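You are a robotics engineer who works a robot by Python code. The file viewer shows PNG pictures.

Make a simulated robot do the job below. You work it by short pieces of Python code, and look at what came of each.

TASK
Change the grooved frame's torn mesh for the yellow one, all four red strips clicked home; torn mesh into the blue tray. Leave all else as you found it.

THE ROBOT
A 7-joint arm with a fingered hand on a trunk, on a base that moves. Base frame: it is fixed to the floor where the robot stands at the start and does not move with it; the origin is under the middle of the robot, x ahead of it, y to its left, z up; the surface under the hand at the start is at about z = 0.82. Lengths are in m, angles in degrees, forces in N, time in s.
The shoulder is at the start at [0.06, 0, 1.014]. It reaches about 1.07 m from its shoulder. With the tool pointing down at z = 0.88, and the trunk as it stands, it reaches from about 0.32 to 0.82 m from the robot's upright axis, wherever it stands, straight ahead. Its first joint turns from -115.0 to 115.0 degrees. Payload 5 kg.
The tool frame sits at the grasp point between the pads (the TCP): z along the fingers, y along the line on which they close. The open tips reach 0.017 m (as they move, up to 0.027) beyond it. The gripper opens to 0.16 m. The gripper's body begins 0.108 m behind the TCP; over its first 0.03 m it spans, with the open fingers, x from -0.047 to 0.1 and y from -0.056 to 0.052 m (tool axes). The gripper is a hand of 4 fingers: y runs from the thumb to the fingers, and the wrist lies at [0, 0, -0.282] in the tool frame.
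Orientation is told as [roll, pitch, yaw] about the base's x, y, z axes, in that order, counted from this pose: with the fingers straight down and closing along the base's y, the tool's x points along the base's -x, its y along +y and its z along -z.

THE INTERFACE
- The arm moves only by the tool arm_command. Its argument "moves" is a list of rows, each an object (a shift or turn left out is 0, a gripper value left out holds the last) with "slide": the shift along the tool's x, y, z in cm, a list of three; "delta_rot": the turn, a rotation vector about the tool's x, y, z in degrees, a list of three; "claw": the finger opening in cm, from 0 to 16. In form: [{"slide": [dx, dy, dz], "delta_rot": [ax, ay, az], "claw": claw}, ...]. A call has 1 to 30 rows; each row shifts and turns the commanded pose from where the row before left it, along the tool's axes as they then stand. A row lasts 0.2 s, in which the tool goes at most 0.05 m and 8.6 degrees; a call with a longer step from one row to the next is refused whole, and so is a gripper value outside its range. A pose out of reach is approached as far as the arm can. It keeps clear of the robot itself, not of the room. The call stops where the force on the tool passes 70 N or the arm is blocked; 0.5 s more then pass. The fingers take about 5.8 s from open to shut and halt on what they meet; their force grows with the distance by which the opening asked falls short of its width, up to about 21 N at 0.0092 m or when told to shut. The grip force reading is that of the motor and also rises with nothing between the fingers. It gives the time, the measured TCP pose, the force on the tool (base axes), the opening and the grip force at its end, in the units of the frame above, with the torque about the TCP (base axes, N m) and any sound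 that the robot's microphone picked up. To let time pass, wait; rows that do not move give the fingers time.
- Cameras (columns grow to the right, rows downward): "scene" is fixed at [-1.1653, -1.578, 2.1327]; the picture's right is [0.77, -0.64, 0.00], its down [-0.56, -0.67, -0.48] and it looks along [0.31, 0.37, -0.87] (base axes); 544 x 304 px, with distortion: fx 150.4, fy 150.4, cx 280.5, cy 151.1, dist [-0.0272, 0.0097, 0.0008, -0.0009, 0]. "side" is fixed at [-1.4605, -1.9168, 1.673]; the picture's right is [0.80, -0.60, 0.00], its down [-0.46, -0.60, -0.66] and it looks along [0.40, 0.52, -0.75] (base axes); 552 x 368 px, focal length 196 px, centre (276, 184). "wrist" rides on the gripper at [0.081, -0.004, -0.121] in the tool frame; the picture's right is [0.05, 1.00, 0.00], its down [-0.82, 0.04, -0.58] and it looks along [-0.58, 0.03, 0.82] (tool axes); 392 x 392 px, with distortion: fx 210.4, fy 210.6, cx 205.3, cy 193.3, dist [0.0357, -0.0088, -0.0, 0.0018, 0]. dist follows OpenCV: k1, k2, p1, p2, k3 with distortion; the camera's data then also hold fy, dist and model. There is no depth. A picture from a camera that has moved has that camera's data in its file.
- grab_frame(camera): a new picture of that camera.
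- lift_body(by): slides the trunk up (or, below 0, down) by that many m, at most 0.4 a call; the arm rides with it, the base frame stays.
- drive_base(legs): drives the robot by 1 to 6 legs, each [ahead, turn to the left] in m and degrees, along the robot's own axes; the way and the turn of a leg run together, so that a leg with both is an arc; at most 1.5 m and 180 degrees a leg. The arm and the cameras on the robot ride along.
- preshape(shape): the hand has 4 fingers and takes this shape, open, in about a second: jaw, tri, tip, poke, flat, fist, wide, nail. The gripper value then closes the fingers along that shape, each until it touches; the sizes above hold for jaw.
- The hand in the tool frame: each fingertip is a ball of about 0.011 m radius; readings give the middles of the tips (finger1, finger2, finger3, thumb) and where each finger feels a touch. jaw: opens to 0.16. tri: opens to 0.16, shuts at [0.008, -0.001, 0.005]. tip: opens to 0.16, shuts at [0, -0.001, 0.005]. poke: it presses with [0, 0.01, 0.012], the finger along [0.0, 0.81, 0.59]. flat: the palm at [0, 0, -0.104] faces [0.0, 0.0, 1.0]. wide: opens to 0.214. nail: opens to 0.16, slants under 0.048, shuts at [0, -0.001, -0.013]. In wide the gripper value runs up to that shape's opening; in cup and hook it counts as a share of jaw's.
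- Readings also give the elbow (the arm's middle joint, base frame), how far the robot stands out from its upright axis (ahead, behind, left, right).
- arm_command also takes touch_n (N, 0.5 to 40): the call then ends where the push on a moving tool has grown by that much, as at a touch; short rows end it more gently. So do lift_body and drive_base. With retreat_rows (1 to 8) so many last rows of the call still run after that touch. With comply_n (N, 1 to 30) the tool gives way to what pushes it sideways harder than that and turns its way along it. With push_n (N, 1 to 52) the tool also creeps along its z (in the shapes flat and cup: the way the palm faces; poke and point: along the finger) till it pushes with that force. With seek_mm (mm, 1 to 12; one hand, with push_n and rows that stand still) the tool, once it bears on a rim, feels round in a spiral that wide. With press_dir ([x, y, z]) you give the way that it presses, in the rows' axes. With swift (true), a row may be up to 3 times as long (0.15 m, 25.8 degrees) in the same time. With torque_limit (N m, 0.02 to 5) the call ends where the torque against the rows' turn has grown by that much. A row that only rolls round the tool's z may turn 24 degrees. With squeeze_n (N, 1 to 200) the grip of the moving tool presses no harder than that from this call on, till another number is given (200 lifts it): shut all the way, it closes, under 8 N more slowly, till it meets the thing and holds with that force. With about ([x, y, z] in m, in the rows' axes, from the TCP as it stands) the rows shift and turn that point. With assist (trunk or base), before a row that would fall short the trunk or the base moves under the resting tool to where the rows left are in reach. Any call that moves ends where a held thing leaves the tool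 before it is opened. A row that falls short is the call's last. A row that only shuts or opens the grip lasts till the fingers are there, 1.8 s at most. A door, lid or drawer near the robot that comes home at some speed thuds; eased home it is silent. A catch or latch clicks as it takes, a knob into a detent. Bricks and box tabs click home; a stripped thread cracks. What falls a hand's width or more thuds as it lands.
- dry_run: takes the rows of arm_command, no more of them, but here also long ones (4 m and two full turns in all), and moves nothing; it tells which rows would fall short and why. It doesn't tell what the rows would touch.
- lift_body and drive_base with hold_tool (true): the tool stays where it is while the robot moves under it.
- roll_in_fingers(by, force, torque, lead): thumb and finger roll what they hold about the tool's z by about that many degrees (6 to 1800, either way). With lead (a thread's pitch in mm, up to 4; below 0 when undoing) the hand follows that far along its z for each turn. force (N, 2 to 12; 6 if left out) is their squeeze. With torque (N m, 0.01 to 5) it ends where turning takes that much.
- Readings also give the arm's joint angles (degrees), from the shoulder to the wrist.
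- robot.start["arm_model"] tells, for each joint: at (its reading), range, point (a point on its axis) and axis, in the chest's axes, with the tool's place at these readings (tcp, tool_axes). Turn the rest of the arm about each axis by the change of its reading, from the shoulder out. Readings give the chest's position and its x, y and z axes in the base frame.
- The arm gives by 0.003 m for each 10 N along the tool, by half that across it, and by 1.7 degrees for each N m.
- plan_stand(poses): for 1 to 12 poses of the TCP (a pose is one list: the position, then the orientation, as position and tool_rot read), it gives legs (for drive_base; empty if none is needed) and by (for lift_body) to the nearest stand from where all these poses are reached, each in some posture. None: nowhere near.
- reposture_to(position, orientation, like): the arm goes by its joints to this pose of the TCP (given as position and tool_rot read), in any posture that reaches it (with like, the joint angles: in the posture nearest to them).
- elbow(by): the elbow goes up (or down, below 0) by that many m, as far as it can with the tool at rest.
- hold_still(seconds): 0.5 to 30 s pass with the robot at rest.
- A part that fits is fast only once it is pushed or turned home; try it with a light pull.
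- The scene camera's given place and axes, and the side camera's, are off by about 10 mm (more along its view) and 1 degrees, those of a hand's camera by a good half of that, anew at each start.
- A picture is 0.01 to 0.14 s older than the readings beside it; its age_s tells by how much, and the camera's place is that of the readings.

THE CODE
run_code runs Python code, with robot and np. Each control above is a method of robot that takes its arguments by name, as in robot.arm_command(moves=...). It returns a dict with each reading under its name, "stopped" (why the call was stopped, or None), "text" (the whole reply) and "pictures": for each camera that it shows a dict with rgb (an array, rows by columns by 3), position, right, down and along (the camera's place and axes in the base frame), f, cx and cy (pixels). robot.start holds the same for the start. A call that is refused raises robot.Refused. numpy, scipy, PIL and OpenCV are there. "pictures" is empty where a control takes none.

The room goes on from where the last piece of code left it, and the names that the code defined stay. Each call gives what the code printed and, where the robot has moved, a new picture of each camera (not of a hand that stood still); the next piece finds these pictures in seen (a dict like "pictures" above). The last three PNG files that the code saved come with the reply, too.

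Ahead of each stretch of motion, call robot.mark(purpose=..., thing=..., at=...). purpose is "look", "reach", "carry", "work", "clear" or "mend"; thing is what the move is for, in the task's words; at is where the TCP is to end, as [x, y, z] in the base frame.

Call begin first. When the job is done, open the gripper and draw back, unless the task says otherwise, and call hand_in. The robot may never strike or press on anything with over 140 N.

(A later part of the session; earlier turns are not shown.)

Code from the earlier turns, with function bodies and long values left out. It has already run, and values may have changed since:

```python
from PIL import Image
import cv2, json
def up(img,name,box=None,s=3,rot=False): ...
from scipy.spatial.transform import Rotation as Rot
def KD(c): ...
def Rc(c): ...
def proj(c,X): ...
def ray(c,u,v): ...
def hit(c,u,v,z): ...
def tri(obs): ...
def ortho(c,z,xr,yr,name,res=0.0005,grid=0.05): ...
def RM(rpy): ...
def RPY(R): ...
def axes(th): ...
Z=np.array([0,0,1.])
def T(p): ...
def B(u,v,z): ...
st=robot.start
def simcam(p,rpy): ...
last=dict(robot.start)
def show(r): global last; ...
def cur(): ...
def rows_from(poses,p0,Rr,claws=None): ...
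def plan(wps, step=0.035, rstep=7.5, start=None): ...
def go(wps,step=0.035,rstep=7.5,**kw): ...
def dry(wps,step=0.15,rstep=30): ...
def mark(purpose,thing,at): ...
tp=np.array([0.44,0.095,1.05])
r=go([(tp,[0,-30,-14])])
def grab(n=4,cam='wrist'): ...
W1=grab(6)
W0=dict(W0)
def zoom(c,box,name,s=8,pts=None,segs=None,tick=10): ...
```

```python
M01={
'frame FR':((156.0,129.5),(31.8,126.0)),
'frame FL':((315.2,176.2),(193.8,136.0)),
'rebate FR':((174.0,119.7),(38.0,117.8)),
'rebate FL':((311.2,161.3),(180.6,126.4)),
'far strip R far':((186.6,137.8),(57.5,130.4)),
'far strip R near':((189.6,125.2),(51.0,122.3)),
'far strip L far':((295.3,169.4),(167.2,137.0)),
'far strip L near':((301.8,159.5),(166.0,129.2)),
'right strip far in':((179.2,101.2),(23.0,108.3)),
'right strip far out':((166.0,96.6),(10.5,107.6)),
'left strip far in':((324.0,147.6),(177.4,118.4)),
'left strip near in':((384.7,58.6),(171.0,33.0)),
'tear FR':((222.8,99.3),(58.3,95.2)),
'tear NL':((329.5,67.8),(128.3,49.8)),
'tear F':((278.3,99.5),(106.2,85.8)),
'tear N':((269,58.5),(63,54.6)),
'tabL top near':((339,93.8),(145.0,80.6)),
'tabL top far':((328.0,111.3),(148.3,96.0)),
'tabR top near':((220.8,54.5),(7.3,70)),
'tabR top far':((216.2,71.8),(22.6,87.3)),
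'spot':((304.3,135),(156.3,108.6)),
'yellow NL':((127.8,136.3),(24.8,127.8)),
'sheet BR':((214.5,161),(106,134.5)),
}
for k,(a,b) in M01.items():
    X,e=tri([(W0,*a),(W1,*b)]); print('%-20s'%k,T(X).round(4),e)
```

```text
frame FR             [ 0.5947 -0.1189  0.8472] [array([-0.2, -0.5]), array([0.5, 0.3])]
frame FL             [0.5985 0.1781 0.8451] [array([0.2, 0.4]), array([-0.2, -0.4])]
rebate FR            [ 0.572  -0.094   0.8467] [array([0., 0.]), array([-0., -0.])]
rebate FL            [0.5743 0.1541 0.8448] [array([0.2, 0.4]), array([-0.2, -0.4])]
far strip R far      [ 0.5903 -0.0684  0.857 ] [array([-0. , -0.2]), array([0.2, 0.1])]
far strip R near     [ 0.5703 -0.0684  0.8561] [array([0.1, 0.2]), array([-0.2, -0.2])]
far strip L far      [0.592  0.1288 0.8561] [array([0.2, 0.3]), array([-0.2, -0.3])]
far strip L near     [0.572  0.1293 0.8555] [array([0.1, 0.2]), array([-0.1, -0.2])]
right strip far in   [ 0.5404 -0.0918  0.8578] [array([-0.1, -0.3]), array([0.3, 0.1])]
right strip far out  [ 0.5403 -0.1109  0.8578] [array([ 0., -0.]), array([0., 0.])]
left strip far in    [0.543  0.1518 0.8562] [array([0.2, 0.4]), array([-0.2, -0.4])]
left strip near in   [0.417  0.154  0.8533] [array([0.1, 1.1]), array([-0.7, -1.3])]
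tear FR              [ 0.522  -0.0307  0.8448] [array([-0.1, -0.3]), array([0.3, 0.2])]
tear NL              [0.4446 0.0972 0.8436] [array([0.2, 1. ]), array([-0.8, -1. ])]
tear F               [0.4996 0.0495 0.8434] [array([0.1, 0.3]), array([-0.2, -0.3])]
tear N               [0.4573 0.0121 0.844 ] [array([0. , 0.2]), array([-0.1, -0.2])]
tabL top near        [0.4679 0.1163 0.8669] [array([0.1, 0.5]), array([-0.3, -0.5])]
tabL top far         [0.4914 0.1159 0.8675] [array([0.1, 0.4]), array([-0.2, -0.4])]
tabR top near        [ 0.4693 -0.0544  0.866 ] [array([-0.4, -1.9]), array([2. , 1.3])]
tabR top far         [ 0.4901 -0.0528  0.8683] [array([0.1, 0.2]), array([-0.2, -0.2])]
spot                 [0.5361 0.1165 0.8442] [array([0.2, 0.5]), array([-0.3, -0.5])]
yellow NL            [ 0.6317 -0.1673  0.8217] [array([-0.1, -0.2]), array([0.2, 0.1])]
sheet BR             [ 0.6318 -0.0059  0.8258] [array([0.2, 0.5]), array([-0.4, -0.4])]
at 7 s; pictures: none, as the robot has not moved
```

```python
TH=-14.6; U,V=axes(TH)
def orthoT(c,z,ur,vr,name,res=0.0005,grid=0.05,segs=None):
    us=np.arange(ur[1],ur[0],-res); vs=np.arange(vr[1],vr[0],-res)
    A,Bv=np.meshgrid(us,vs,indexing='ij')
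    X=A.reshape(-1,1)*U+Bv.reshape(-1,1)*V+z*Z
    uv=proj(c,X).astype(np.float32)
    im=np.ascontiguousarray(cv2.remap(c['rgb'],uv[:,0].reshape(A.shape),uv[:,1].reshape(A.shape),cv2.INTER_CUBIC))
    if grid:
        gu=np.arange(np.ceil(ur[0]/grid)*grid,ur[1],grid);gv=np.arange(np.ceil(vr[0]/grid)*grid,vr[1],grid)
        for x in gu:
            r=int(round((ur[1]-x)/res)); cv2.putText(im,'%.2f'%x,(1,r+4),0,0.4,(0,255,255),1)
            for y in gv: cv2.drawMarker(im,(int(round((vr[1]-y)/res)),r),(0,255,255),cv2.MARKER_CROSS,5,1)
        for y in gv: cv2.putText(im,'%.2f'%y,(int(round((vr[1]-y)/res))-15,12),0,0.4,(0,255,255),1)
    if segs:
        f=lambda p:(int(round((vr[1]-p[1])/res)),int(round((ur[1]-p[0])/res)))
        for sg in segs:
            for a,b in zip(sg[:-1],sg[1:]): cv2.line(im,f(a),f(b),(255,0,255),1)
    if name: Image.fromarray(im).save(name)
    return im
orthoT(W1,0.82,(0.3,0.7),(0.1,0.55),'a.png')
for k,(a,b) in M01.items():
    X,e=tri([(W0,*a),(W1,*b)]); print('%-20s'%k,T(X).round(4))
for p in [(171,33),(189.4,34.3),(177.4,118.4),(190,118.8)]: print(T(hit(W1,*p,0.856)).round(4))
dry([(B(0.479,0.167,0.93),[0,0,TH],4.5)])
```

```text
frame FR             [ 0.5959 -0.1127  0.8472]
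frame FL             [0.5966 0.1843 0.8451]
rebate FR            [ 0.573  -0.088   0.8467]
rebate FL            [0.5726 0.1601 0.8448]
far strip R far      [ 0.591  -0.0622  0.857 ]
far strip R near     [ 0.571  -0.0625  0.8561]
far strip L far      [0.5906 0.135  0.8561]
far strip L near     [0.5706 0.1353 0.8555]
right strip far in   [ 0.5414 -0.0861  0.8578]
right strip far out  [ 0.5414 -0.1053  0.8578]
left strip far in    [0.5414 0.1574 0.8562]
left strip near in   [0.4153 0.1583 0.8533]
tear FR              [ 0.5223 -0.0253  0.8448]
tear NL              [0.4436 0.1018 0.8436]
tear F               [0.499  0.0547 0.8434]
tear N               [0.4571 0.0169 0.844 ]
tabL top near        [0.4667 0.1212 0.8669]
tabL top far         [0.4902 0.121  0.8675]
tabR top near        [ 0.4698 -0.0495  0.866 ]
tabR top far         [ 0.4907 -0.0477  0.8683]
spot                 [0.5349 0.1221 0.8442]
yellow NL            [ 0.6334 -0.1607  0.8217]
sheet BR             [6.318e-01 7.000e-04 8.258e-01]
[0.415  0.1595 0.856 ]
[0.4148 0.1798 0.856 ]
[0.5424 0.1577 0.856 ]
[0.5416 0.1788 0.856 ]
every row is in reach
fingertips at the last pose, as now bent (base frame): [[0.498, 0.135, 0.925], [0.527, 0.128, 0.924], [0.556, 0.12, 0.924], [0.482, -0.049, 0.926]]
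at 7 s; pictures: scene, wrist, side, a.png
```

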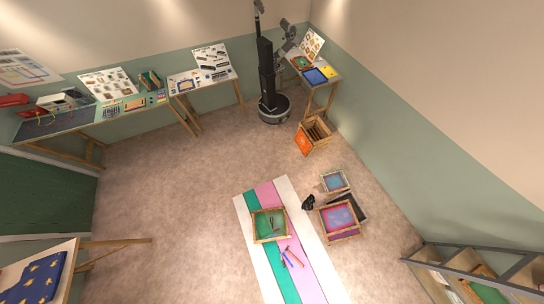

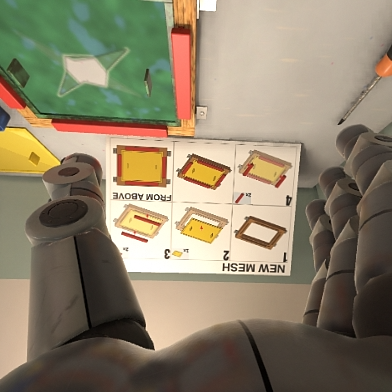

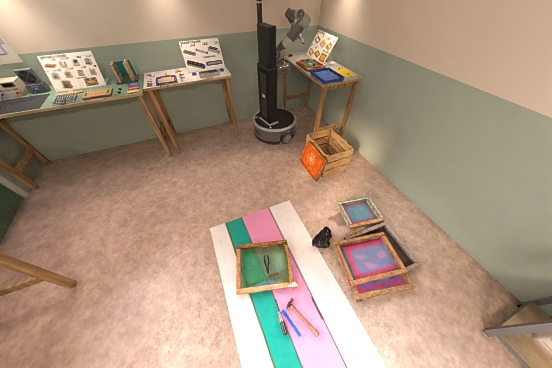

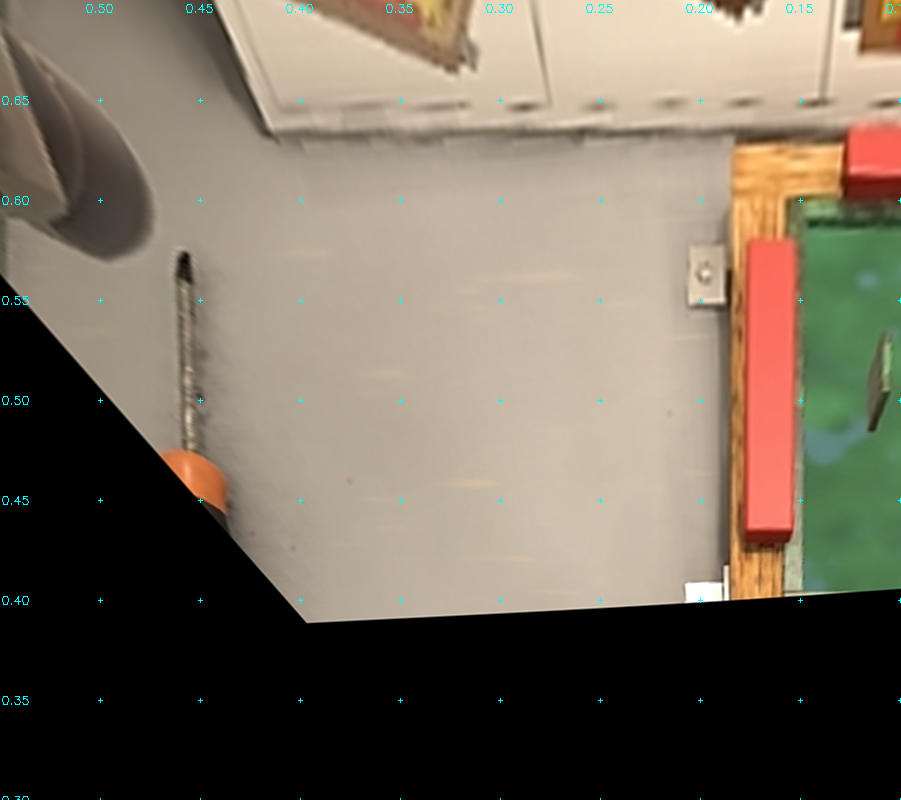

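```python
mark('reach','left red strip',B(0.479,0.168,0.861))
r=go([(B(0.479,0.168,0.925),[0,0,TH],3.8)],step=0.009)
print(r['joint angles'],r['elbow'],r['fingertips'])
W2=grab(); up(W2['rgb'],'w.png',s=3)
```

```text
t 10.4 stop None | uvz [0.477  0.1674 0.9262] rot [0.2, 0.6, -14.4] F [-0.4, 0.0, -0.4] M [0.04, -0.03, 0.01] w 0.0396 gf 0.1
    joints allow a turn about the tool's z of : [250.0, -120.0]
[60.9, 55.6, 97.9, 114.5, -85.4, 99.1, -52.4] [0.2483, -0.2599, 1.2363] [[0.0297, 0.0288, 0.0071], [0.0006, 0.0299, 0.0057], [-0.0296, 0.0304, 0.0052], [-0.0003, -0.0321, 0.0039]]
at 10 s; pictures: scene, wrist, side, w.png
```

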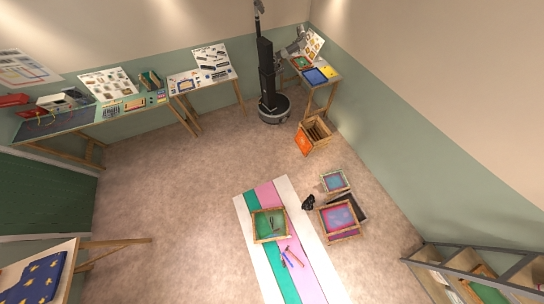

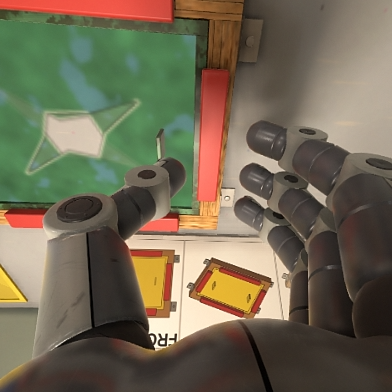

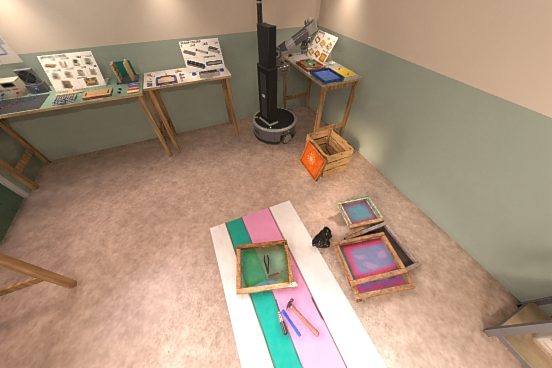

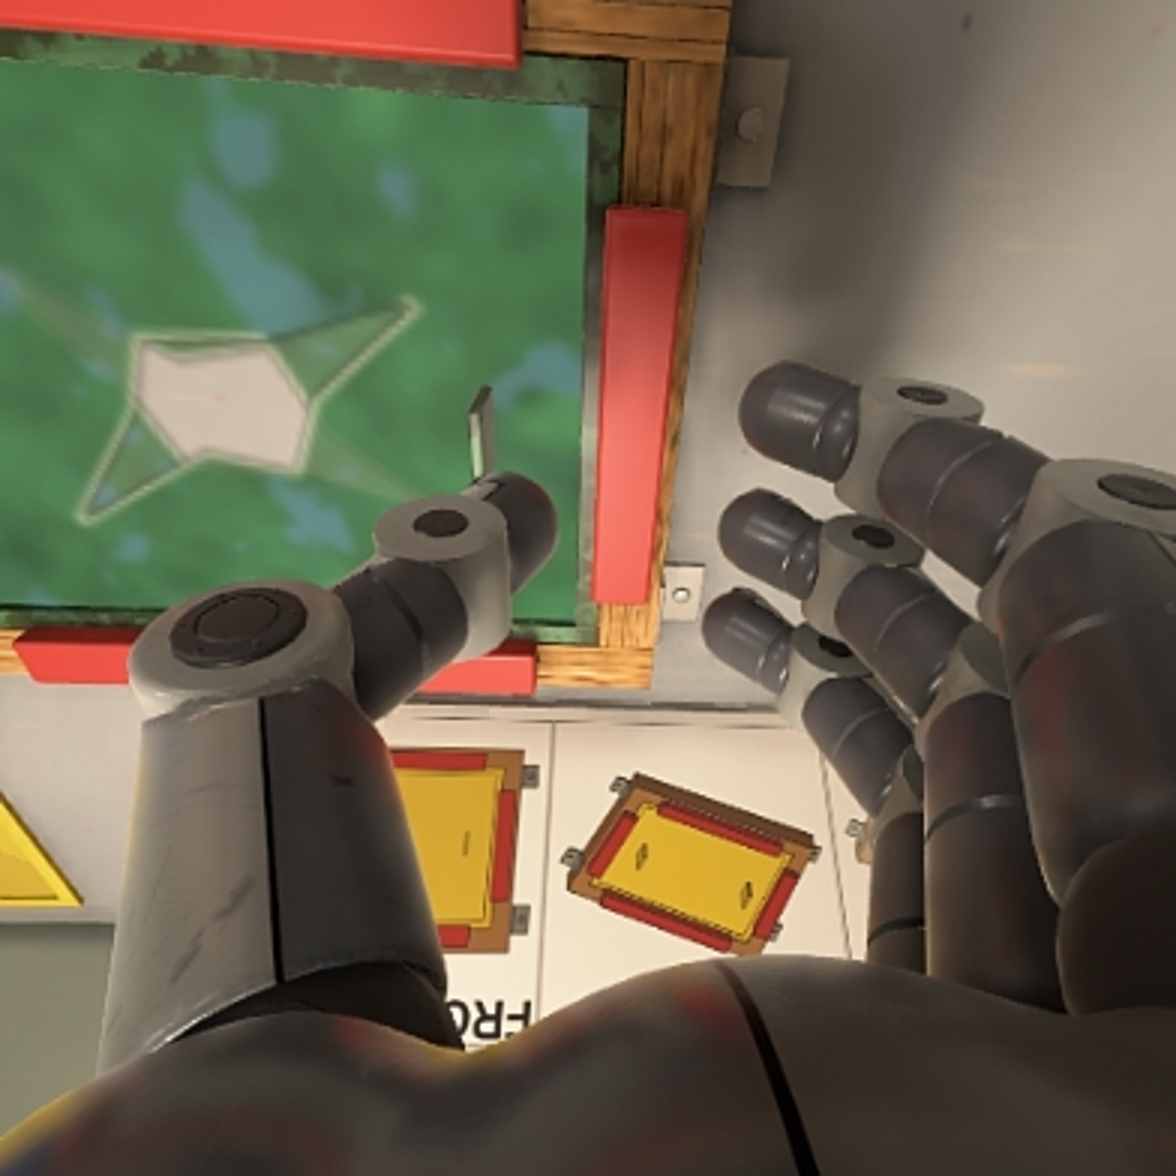

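```python
def apply_rows(p,R,rows):
    for r_ in rows:
        p=p+R@np.array(r_.get('slide',[0,0,0]))/100; R=R@Rot.from_rotvec(r_.get('delta_rot',[0,0,0]),degrees=True).as_matrix()
    return p,R
rows=plan([(B(0.479,0.168,0.925),[0,0,TH],3.8)],step=0.009,start=(W1['tp'],W1['tR']))
p_,R_=apply_rows(tp,RM([0,-30,-14]),rows); print(T(p_),RPY(R_))
tips=W2['tp']+W2['tips']@W2['tR'].T
pts3={k:tri([(W0,*a),(W1,*b)])[0] for k,(a,b) in M01.items()}
pp=proj(W2,np.array(list(pts3.values())))
zoom(W2,(140,0,290,135),'a.png',s=8,pts=np.vstack([pp,proj(W2,tips)]))
zoom(W2,(140,110,290,245),'b.png',s=8,pts=np.vstack([pp,proj(W2,tips)]))
zoom(W2,(0,90,150,240),'c.png',s=8,pts=pp)
```

```text
[0.47836593 0.16744849 0.92476536] [-3.49067091e-03  3.99984769e-01 -1.45000122e+01]
at 10 s; pictures: a.png, b.png, c.png
```

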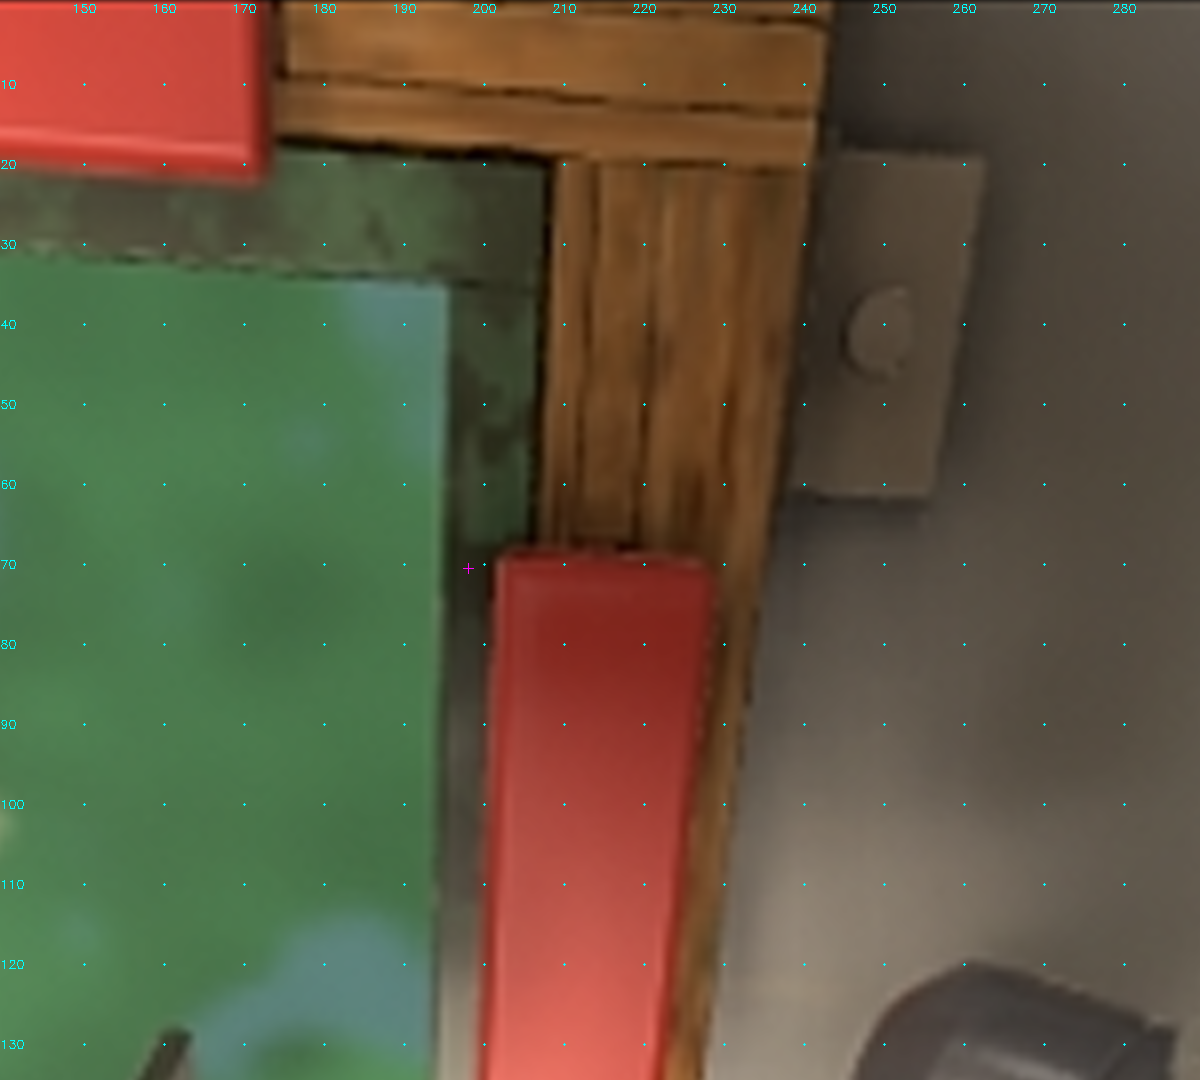

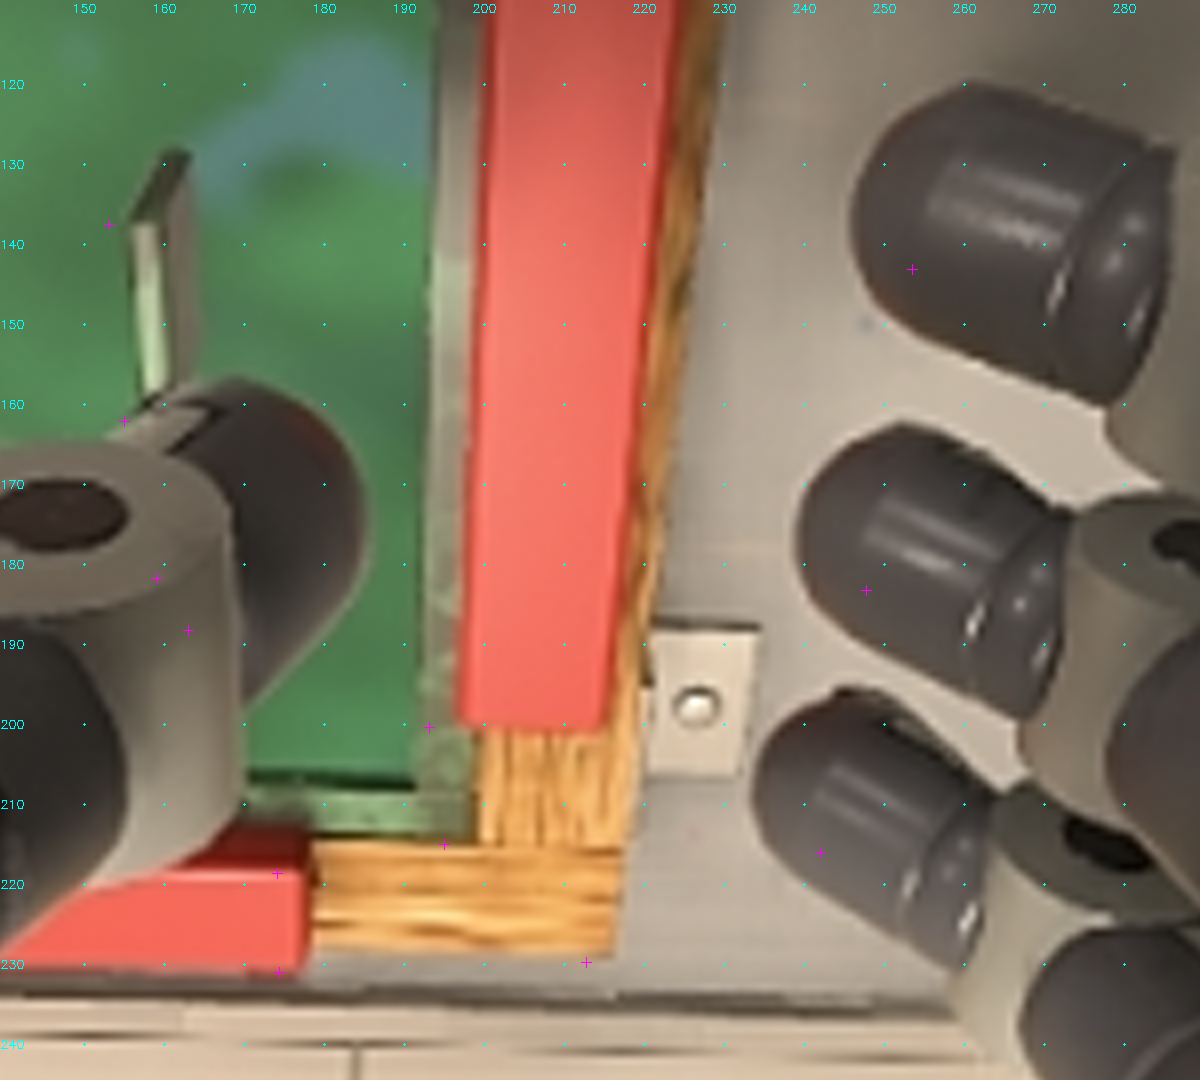

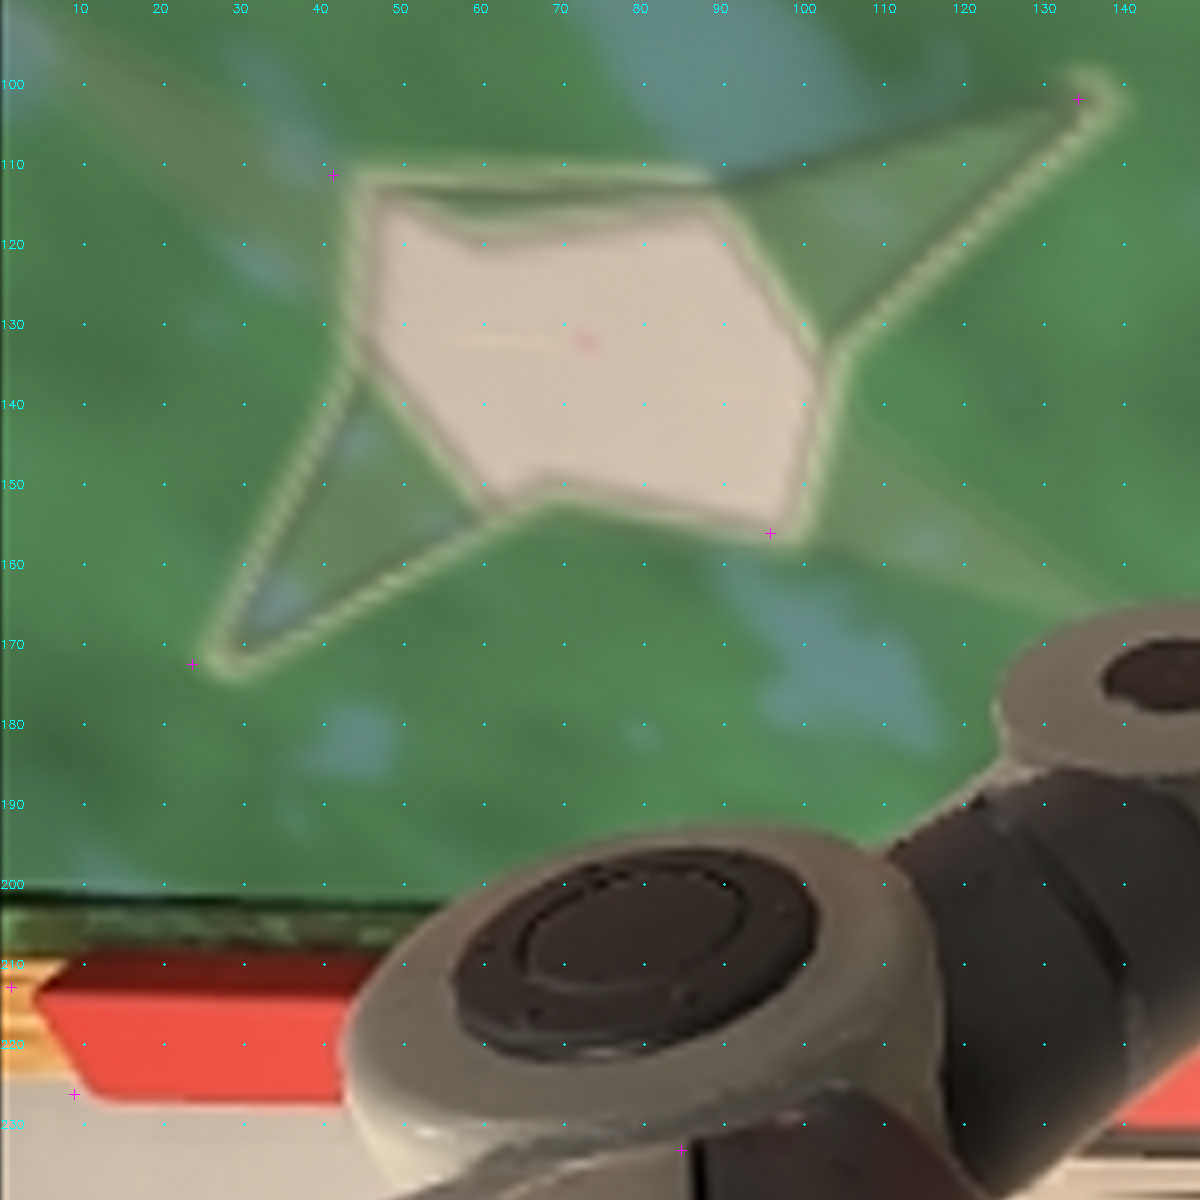

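```python
from scipy.optimize import least_squares
VIEWS={'W0':W0,'W1':W1,'W2':W2}
OBS={}
for k,(a,b) in M01.items():
    if k in('tabR top near','sheet BR'): continue
    OBS[k]={'W0':a,'W1':b}
for k,p in {'frame FL':(216.3,229.0),'rebate FL':(199.0,215.0),'far strip L far':(177.5,231.3),'far strip L near':(177.8,218.6),'left strip far in':(196.9,200.3),'left strip near in':(202.0,69.3),
 'far strip R far':(11.5,227),'far strip R near':(3.8,213.6),'tear FR':(27,172.5),'tear NL':(138.6,102),'tear F':(99.3,156.2),'tear N':(44.5,111.7),'tabL top near':(157.2,137.4)}.items(): OBS[k]['W2']=p
OBS['left strip far out']={'W1':(190,118.8),'W2':(215.3,201)}
OBS['left strip near out']={'W1':(189.4,34.3),'W2':(228.6,70.4)}
OBS['screw FL']={'W1':(201.6,112.8),'W2':(226.6,197.7)}
OBS['bracket FL near']={'W1':(207,106.3),'W2':(234.8,188.5)}
OBS['bracket NL far']={'W1':(215.6,10.8),'W2':(255.8,61.5)}
OBS['dot1']={'W1':(215,78.7),'W2':(247.8,149.8)}
OBS['dot2']={'W1':(81.3,61.8),'W2':(72.8,132.2)}
OBS['rim NL in']={'W0':(387,36.6),'W1':(163.7,2.5),'W2':(195.6,35.2)}
LEVEL=[['frame FR','frame FL','rebate FR','rebate FL'],[k for k in OBS if 'strip' in k],['tear FR','tear NL','tear F','tear N','spot'],['dot1','dot2']]
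TIPOBS=[('W2',[0.03,0.030,0.006],(262.7,136.7),1.2),('W2',[0,0.030,0.006],(253.8,177.3),1.2),('W2',[-0.03,0.030,0.006],(246.9,209),1.2),('W2',[0,-0.032,0.004],(168,175),4)]
def fixcam(c,m,d=None):
    c2=dict(c); R=c['tR']
    dR=Rot.from_rotvec(m[3:6]).as_matrix(); Wr=R@dR@R.T
    pos=c['position']+R@m[:3]; M=Rc(c)@Wr.T
    if d is not None:
        E=Rot.from_rotvec(d[3:]).as_matrix(); pos=pos+d[:3]; M=M@E.T
    c2['position']=pos; c2['right'],c2['down'],c2['along']=M; return c2
def BA(verbose=True):
    names=list(OBS); vn=list(VIEWS)
    X0=np.array([tri([(VIEWS[v],*p) for v,p in OBS[k].items()])[0] for k in names])
    def res(x):
        m=x[:6]; D=x[6:6+6*len(vn)].reshape(-1,6); X=x[6+6*len(vn):].reshape(-1,3)
        cs={v:fixcam(VIEWS[v],m,D[i]) for i,v in enumerate(vn)}
        out=[m[:3]/0.005,m[3:]/np.radians(0.6),(D[:,:3]/0.0007).ravel(),(D[:,3:]/np.radians(0.12)).ravel()]
        for i,k in enumerate(names):
            for v,p in OBS[k].items(): out.append((proj(cs[v],X[i])[0]-p)/0.4)
        for g in LEVEL:
            z=np.array([X[names.index(k),2] for k in g]); out.append((z-z.mean())/0.0003)
        for v,t,p,s in TIPOBS:
            c=VIEWS[v]; out.append((proj(fixcam(c,m),c['tp']+c['tR']@np.array(t))[0]-p)/s)
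        return np.concatenate(out)
    s=least_squares(res,np.concatenate([np.zeros(6+6*len(vn)),X0.ravel()]),loss='soft_l1',f_scale=2,x_scale=0.001)
    x=s.x; cov=np.linalg.inv(s.jac.T@s.jac); sd=np.sqrt(np.diag(cov))
    print('mount mm',(x[:3]*1000).round(1),'deg',np.degrees(x[3:6]).round(2),'sd',(sd[:3]*1000).round(1),np.degrees(sd[3:6]).round(2),'cost',s.cost)
    D=x[6:6+6*len(vn)].reshape(-1,6); X=x[6+6*len(vn):].reshape(-1,3)
    for v,d in zip(vn,D): print(v,(d[:3]*1000).round(1),np.degrees(d[3:]).round(2))
    if verbose:
        for k,p in zip(names,X): print('%-22s'%k,T(p).round(4))
    print(res(x)[-2*len(TIPOBS):].round(1))
    return x[:6],dict(zip(vn,D)),dict(zip(names,X))
MOUNT,DV,PT=BA()
```

```text
mount mm [-3.2 -6.2 -4.1] deg [-0.69  0.09 -0.05] sd [1.1 0.9 1.7] [0.13 0.22 0.23] cost 17.904997866859794
W0 [ 0.  -0.1 -0.3] [-0.02  0.02 -0.07]
W1 [0.2 0.6 0. ] [ 0.01 -0.01  0.13]
W2 [-0.2 -0.5  0.3] [-0.02  0.01 -0.02]
frame FR               [ 0.6005 -0.1146  0.8472]
frame FL               [0.6006 0.1848 0.8471]
rebate FR              [ 0.5772 -0.0896  0.8472]
rebate FL              [0.5765 0.1604 0.8471]
far strip R far        [ 0.5951 -0.064   0.8582]
far strip R near       [ 0.5745 -0.0638  0.8581]
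far strip L far        [0.5949 0.1345 0.8583]
far strip L near       [0.5742 0.1349 0.8582]
right strip far in     [ 0.5454 -0.0881  0.8582]
right strip far out    [ 0.5455 -0.1072  0.8582]
left strip far in      [0.5452 0.1573 0.8583]
left strip near in     [0.4172 0.157  0.8581]
tear FR                [ 0.5255 -0.0266  0.8464]
tear NL                [0.4463 0.101  0.8465]
tear F                 [0.5019 0.0538 0.8463]
tear N                 [0.46   0.0153 0.8465]
tabL top near          [0.4694 0.12   0.8702]
tabL top far           [0.4931 0.1199 0.8706]
tabR top far           [ 0.494  -0.0494  0.8701]
spot                   [0.5383 0.1216 0.8465]
yellow NL              [ 0.6385 -0.1625  0.8209]
left strip far out     [0.5452 0.1782 0.8582]
left strip near out    [0.4168 0.1779 0.8582]
screw FL               [0.5669 0.1976 0.8209]
bracket FL near        [0.5522 0.2067 0.8198]
bracket NL far         [0.4115 0.2067 0.8198]
dot1                   [0.4988 0.2152 0.8177]
dot2                   [0.4882 0.0177 0.8177]
rim NL in              [0.396  0.1507 0.8455]
[ 0.  -0.1 -0.  -0.  -0.1  0.4 -0.3  0. ]
at 10 s; pictures: none, as the robot has not moved
```

```python
def C(c): return fixcam(c,MOUNT)
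def toolhit(c,u,v,axis,val):
    cc=C(c); o=c['tR'].T@(cc['position']-c['tp']); d=c['tR'].T@ray(cc,u,v)
    return o+d*(val-o[axis])/d[axis]
for n,p,x in (('thumb hub1',(147,174),0.013),('thumb hub1 edge',(125,178),0.012),('thumb hub2',(80,209),0.015),('hub2 edge',(43,220),0.014),('f2 hub1',(291,179),0.011),('f2 hub1 edge',(308,184),0.01),('f1 hub1',(307,132),0.041),('f1 hub2',(378,163),0.041),('f3 hub2',(304,258),-0.019)):
    print(n,toolhit(W2,*p,0,x).round(4))
```

```text
thumb hub1 [ 0.013  -0.0397 -0.0175]
thumb hub1 edge [ 0.012  -0.0512 -0.0213]
thumb hub2 [ 0.015  -0.0604 -0.0528]
hub2 edge [ 0.014  -0.0721 -0.0591]
f2 hub1 [ 0.011   0.0471 -0.0132]
f2 hub1 edge [ 0.01    0.0565 -0.0167]
f1 hub1 [ 0.041   0.0457 -0.0156]
f1 hub2 [ 0.041   0.0595 -0.0497]
f3 hub2 [-0.019   0.0507 -0.0484]
at 10 s; pictures: none, as the robot has not moved
```

```python
r=go([(B(0.481,0.168,0.875),[0,0,TH],3.0,0.01),(B(0.481,0.168,0.860),[0,0,TH],3.0,0.0015)],touch_n=2.5)
print(r['text'])
W3=grab(); up(W3['rgb'],'w.png',s=3)
```

```text
t 14.5 stop stopped in row 14: the force on the tool changed by as much as was asked; the commanded pose now lies on the row's line, as far along as the tool got | uvz [0.4821 0.1689 0.8665] rot [-0.1, 0.0, -14.8] F [0.8, -0.7, 0.1] M [-0.01, 0.0, 0.02] w 0.0295 gf 0.0
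    touch : [None, None, None, [-0.0009, -0.0365, 0.0099]]
    joints allow a turn about the tool's z of : [220.0, -120.0]
    stopped in row 14 : the force on the tool changed by as much as was asked; the commanded pose now lies on the row's line, as far along as the tool got
clock: 14.5
position: [0.5091, 0.0419, 0.8665]
tool_rot: [-0.1, 0.0, -14.8]
wrist_force: [0.8, -0.7, 0.1]
wrist_torque: [-0.01, 0.0, 0.02]
gripper_width: 0.0295
gripper_force: 0.0
shape: jaw
fingertips: [[0.0305, 0.0241, 0.0076], [-0.0007, 0.025, 0.0068], [-0.0294, 0.0248, 0.0072], [0.0003, -0.0272, 0.0044]]
touch: [-, -, -, [-0.0009, -0.0365, 0.0099]]
joint angles: [58.7, 59.2, 92.0, 117.8, -89.3, 93.0, -46.4]
elbow: [0.2655, -0.2637, 1.2133]
joints allow a turn about the tool's z of: [220.0, -120.0]
trunk travel left (down, up): [-0.623, 0.367]
robot x, y, heading: [-0.0021, 0.0015, -0.1]
stands out: [0.572, 0.302, 0.345, 0.348]
chest position: [-0.0003, 0.0003, 1.0147]
chest axes: [[1.0, 0.0, 0.0], [0.0, 1.0, 0.0], [0.0, 0.0, 1.0]]
stopped in row 14: the force on the tool changed by as much as was asked; the commanded pose now lies on the row's line, as far along as the tool got
at 14 s; pictures: scene, wrist, side, w.png
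```

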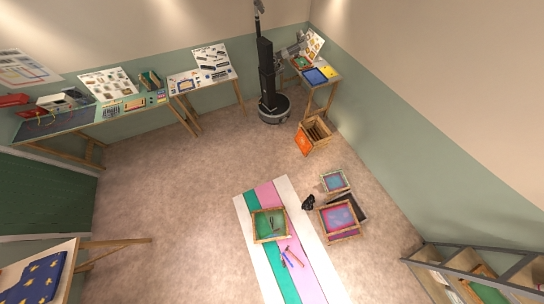

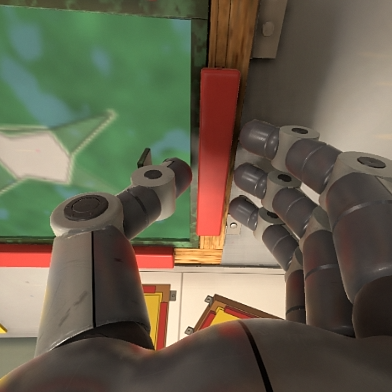

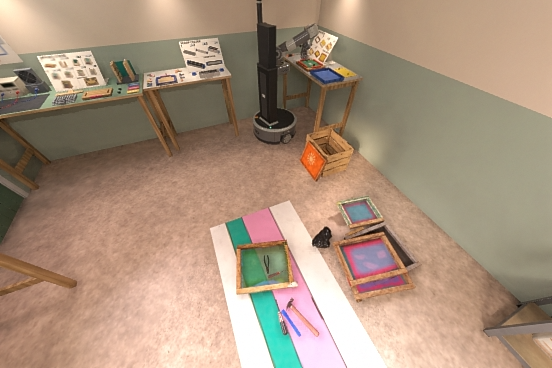

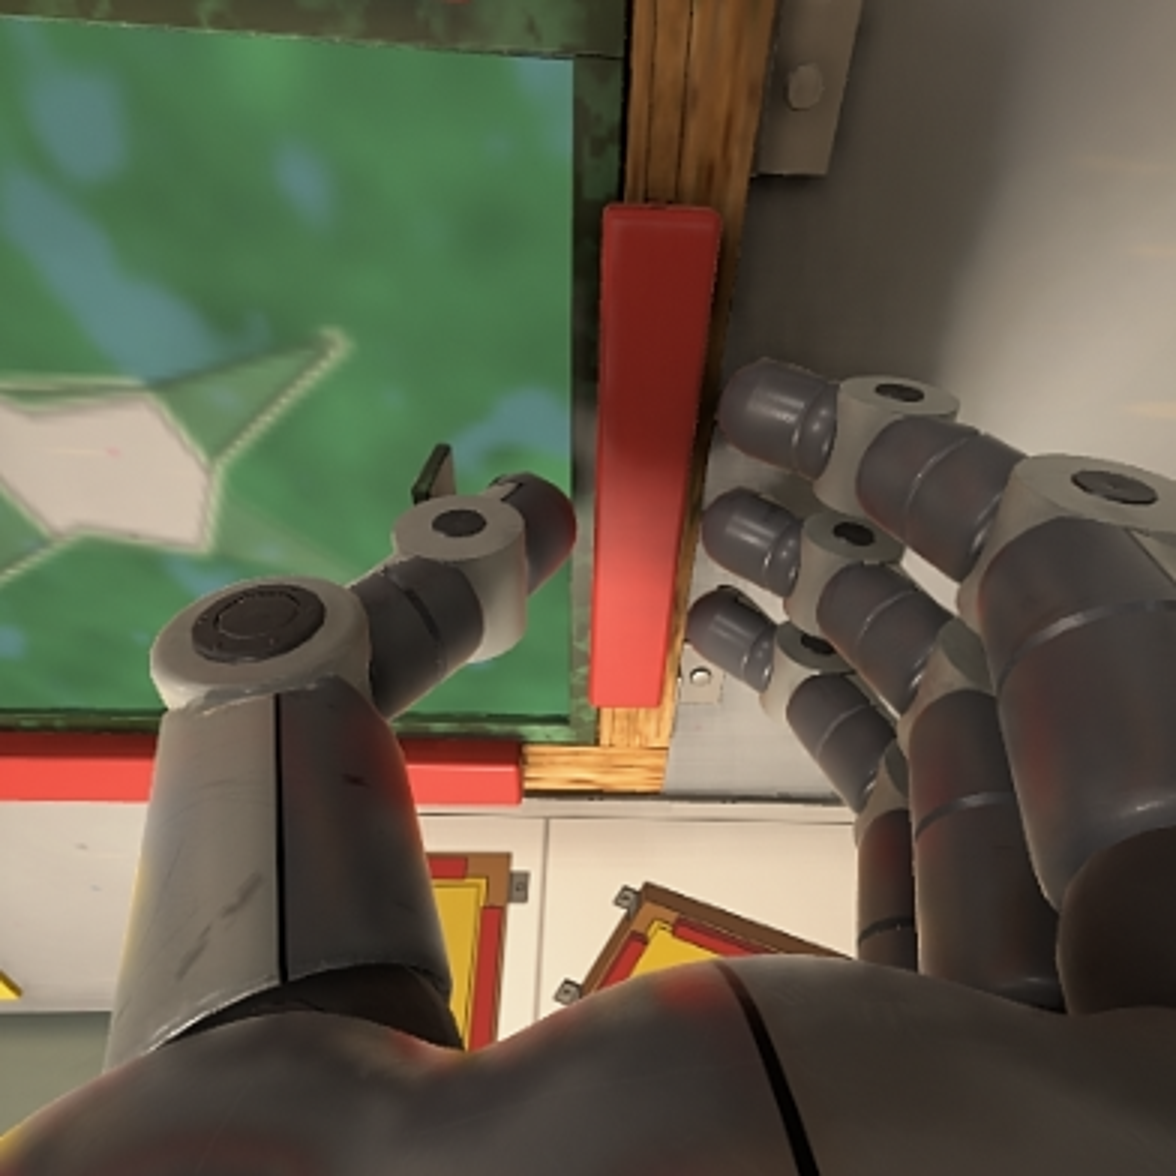

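```python
r=show(robot.arm_command(moves=[{'claw':2.4},{},{}],push_n=2))
print(r['fingertips'])
```

```text
t 15.8 stop None | uvz [0.4821 0.1692 0.8666] rot [-0.2, 0.0, -14.8] F [0.3, 1.2, 5.9] M [-0.16, 0.04, -0.01] w 0.0232 gf 0.0
    mean force : [0.02, 0.15, 2.81]
    touch : [None, None, None, [-0.0006, -0.0252, 0.0194]]
    joints allow a turn about the tool's z of : [220.0, -120.0]
[[0.0297, 0.0232, 0.0075], [0.0002, 0.0228, 0.0058], [-0.03, 0.0226, 0.0071], [0.0003, -0.0238, 0.0037]]
at 16 s; pictures: scene, wrist, side
```

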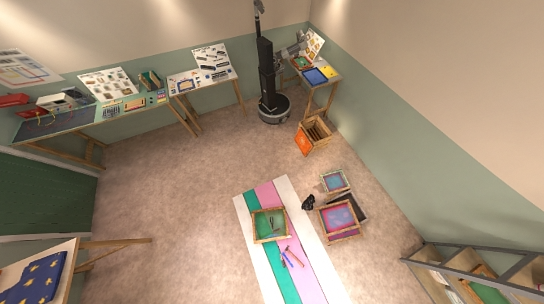

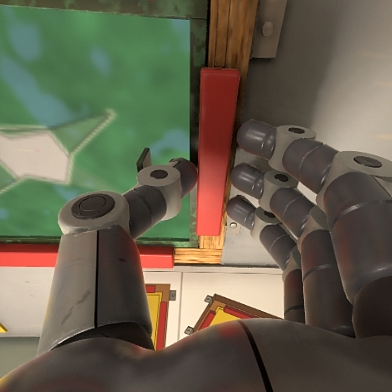

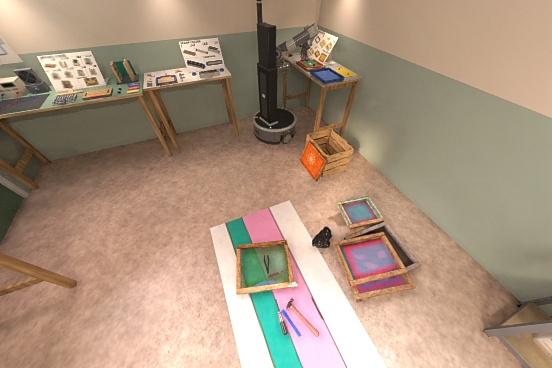

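```python
r=show(robot.arm_command(moves=[{'claw':0},{},{}]))
print(r['fingertips'])
W4=grab(); zoom(W4,(120,50,320,280),'a.png',s=5,tick=20)
```

```text
t 17.1 stop None | uvz [0.4822 0.1689 0.8662] rot [-0.1, 0.0, -14.8] F [0.6, -0.9, 3.4] M [-0.03, -0.03, 0.04] w 0.0189 gf 20.8
    mean force : [-0.18, -0.15, 5.03]
    touch : [[0.0305, 0.0101, 0.0072], [-0.0008, 0.011, 0.0071], [-0.0315, 0.012, 0.0078], [0.0006, -0.0126, 0.0067]]
    joints allow a turn about the tool's z of : [220.0, -120.0]
[[0.0291, 0.0194, 0.0063], [0.0002, 0.0193, 0.0058], [-0.0302, 0.0193, 0.0059], [-0.0004, -0.0209, 0.0038]]
at 17 s; pictures: scene, wrist, side, a.png
```

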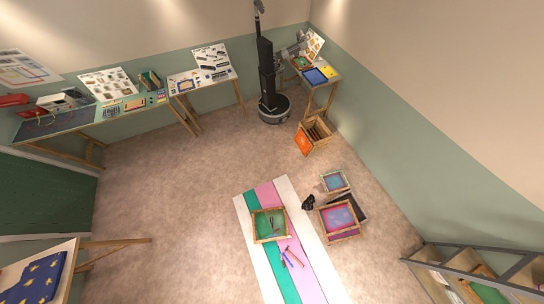

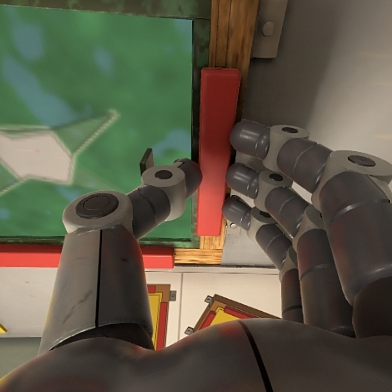

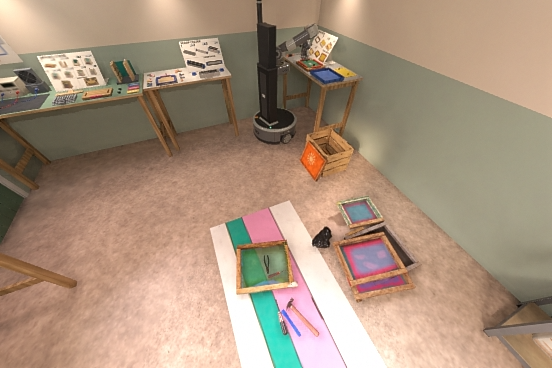

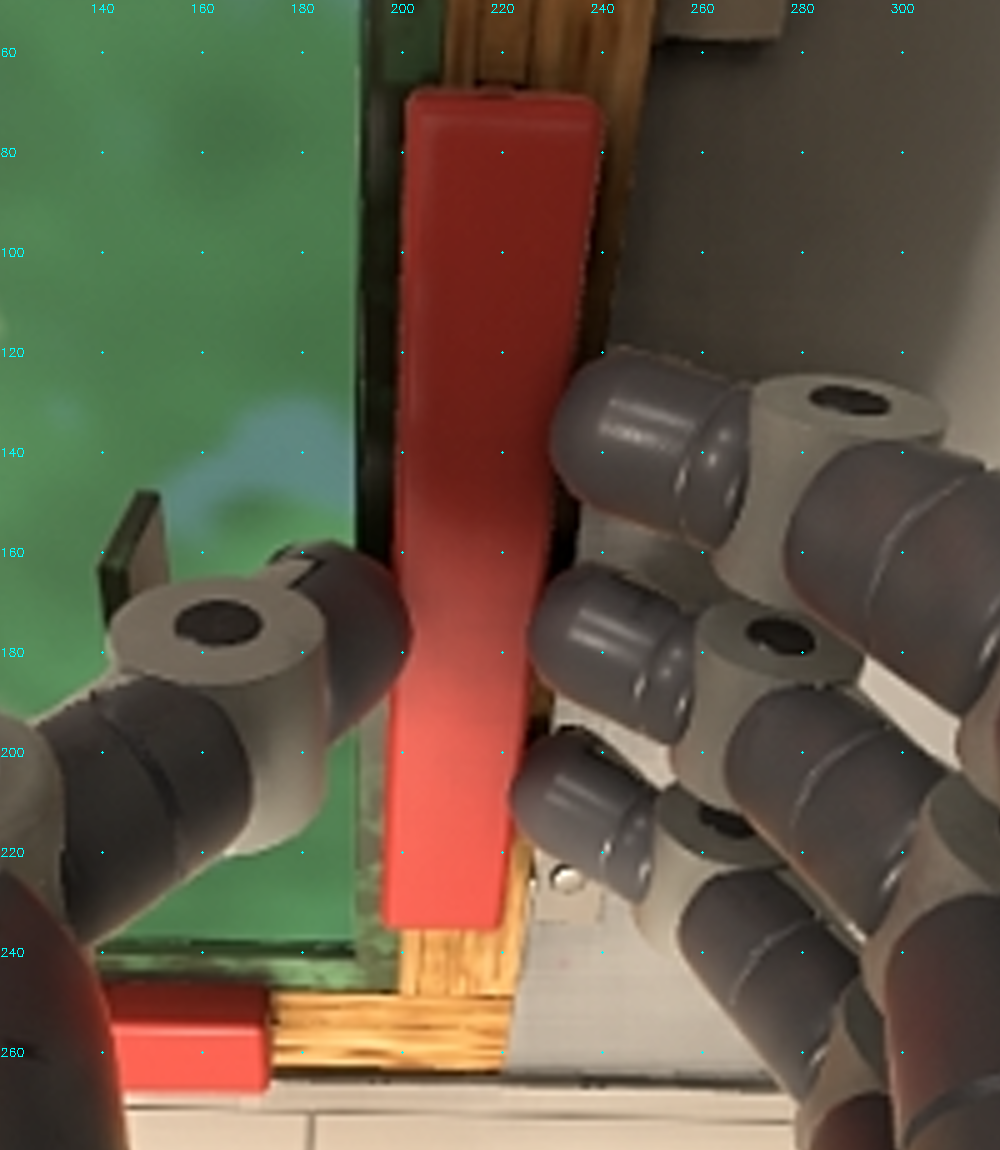

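```python
HOME={'L':(np.array(last['position']),list(last['tool_rot']))}
mark('work','left red strip',B(0.482,0.169,0.885))
r=show(robot.arm_command(moves=[{'slide':[0,0,-0.12]}]*7))
print(r['fingertips'])
W5=grab(); zoom(W5,(120,50,320,280),'a.png',s=5,tick=20)
```

```text
t 18.9 stop None | uvz [0.4826 0.1676 0.8722] rot [-0.1, 0.0, -14.8] F [0.6, 0.0, -0.2] M [0.0, -0.02, -0.02] w 0.0186 gf 20.8
    touch : [[0.0299, 0.0113, 0.0059], [0.0004, 0.0113, 0.0053], [-0.0306, 0.0107, 0.0068], [0.0003, -0.0119, 0.006]]
    joints allow a turn about the tool's z of : [220.0, -120.0]
    heard : pop
[[0.0291, 0.0194, 0.0063], [0.0002, 0.0193, 0.0058], [-0.0302, 0.0193, 0.0059], [-0.0004, -0.0209, 0.0038]]
at 19 s; pictures: scene, wrist, side, a.png
```

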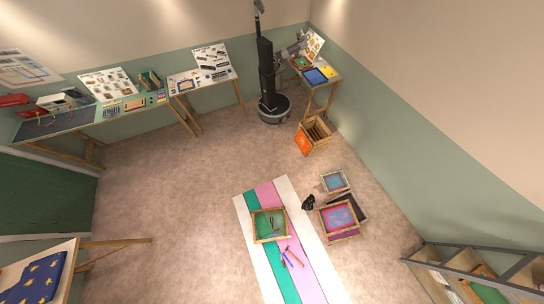

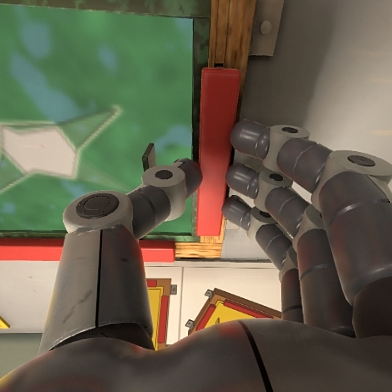

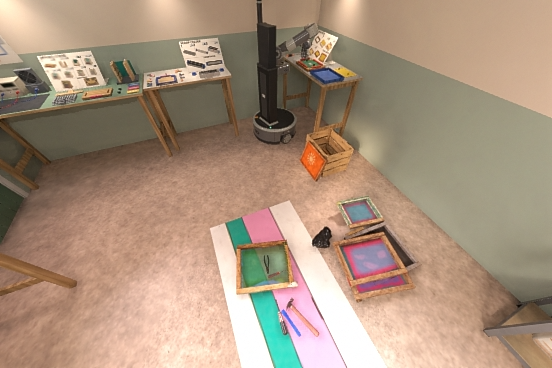

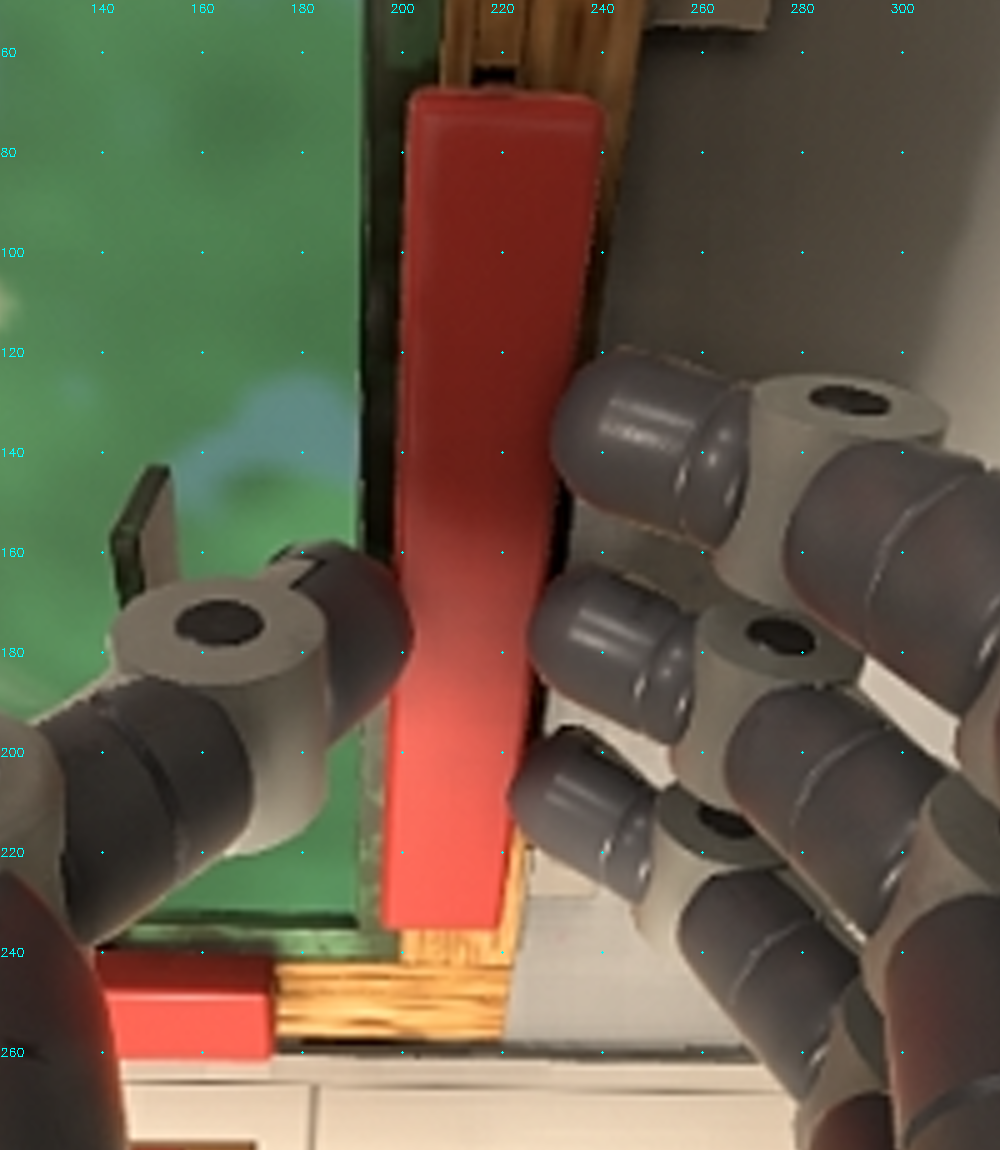

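```python
zoom(W0,(195,235,290,330),'a.png',s=10,tick=0)
zoom(W1,(160,12,205,50),'b.png',s=22,tick=5)
c=dict(W5); c['rgb']=np.clip(255*(W5['rgb']/255.)**0.6,0,255).astype(np.uint8)
zoom(c,(195,50,250,90),'c.png',s=18,tick=5)
```

```text
at 19 s; pictures: a.png, b.png, c.png
```

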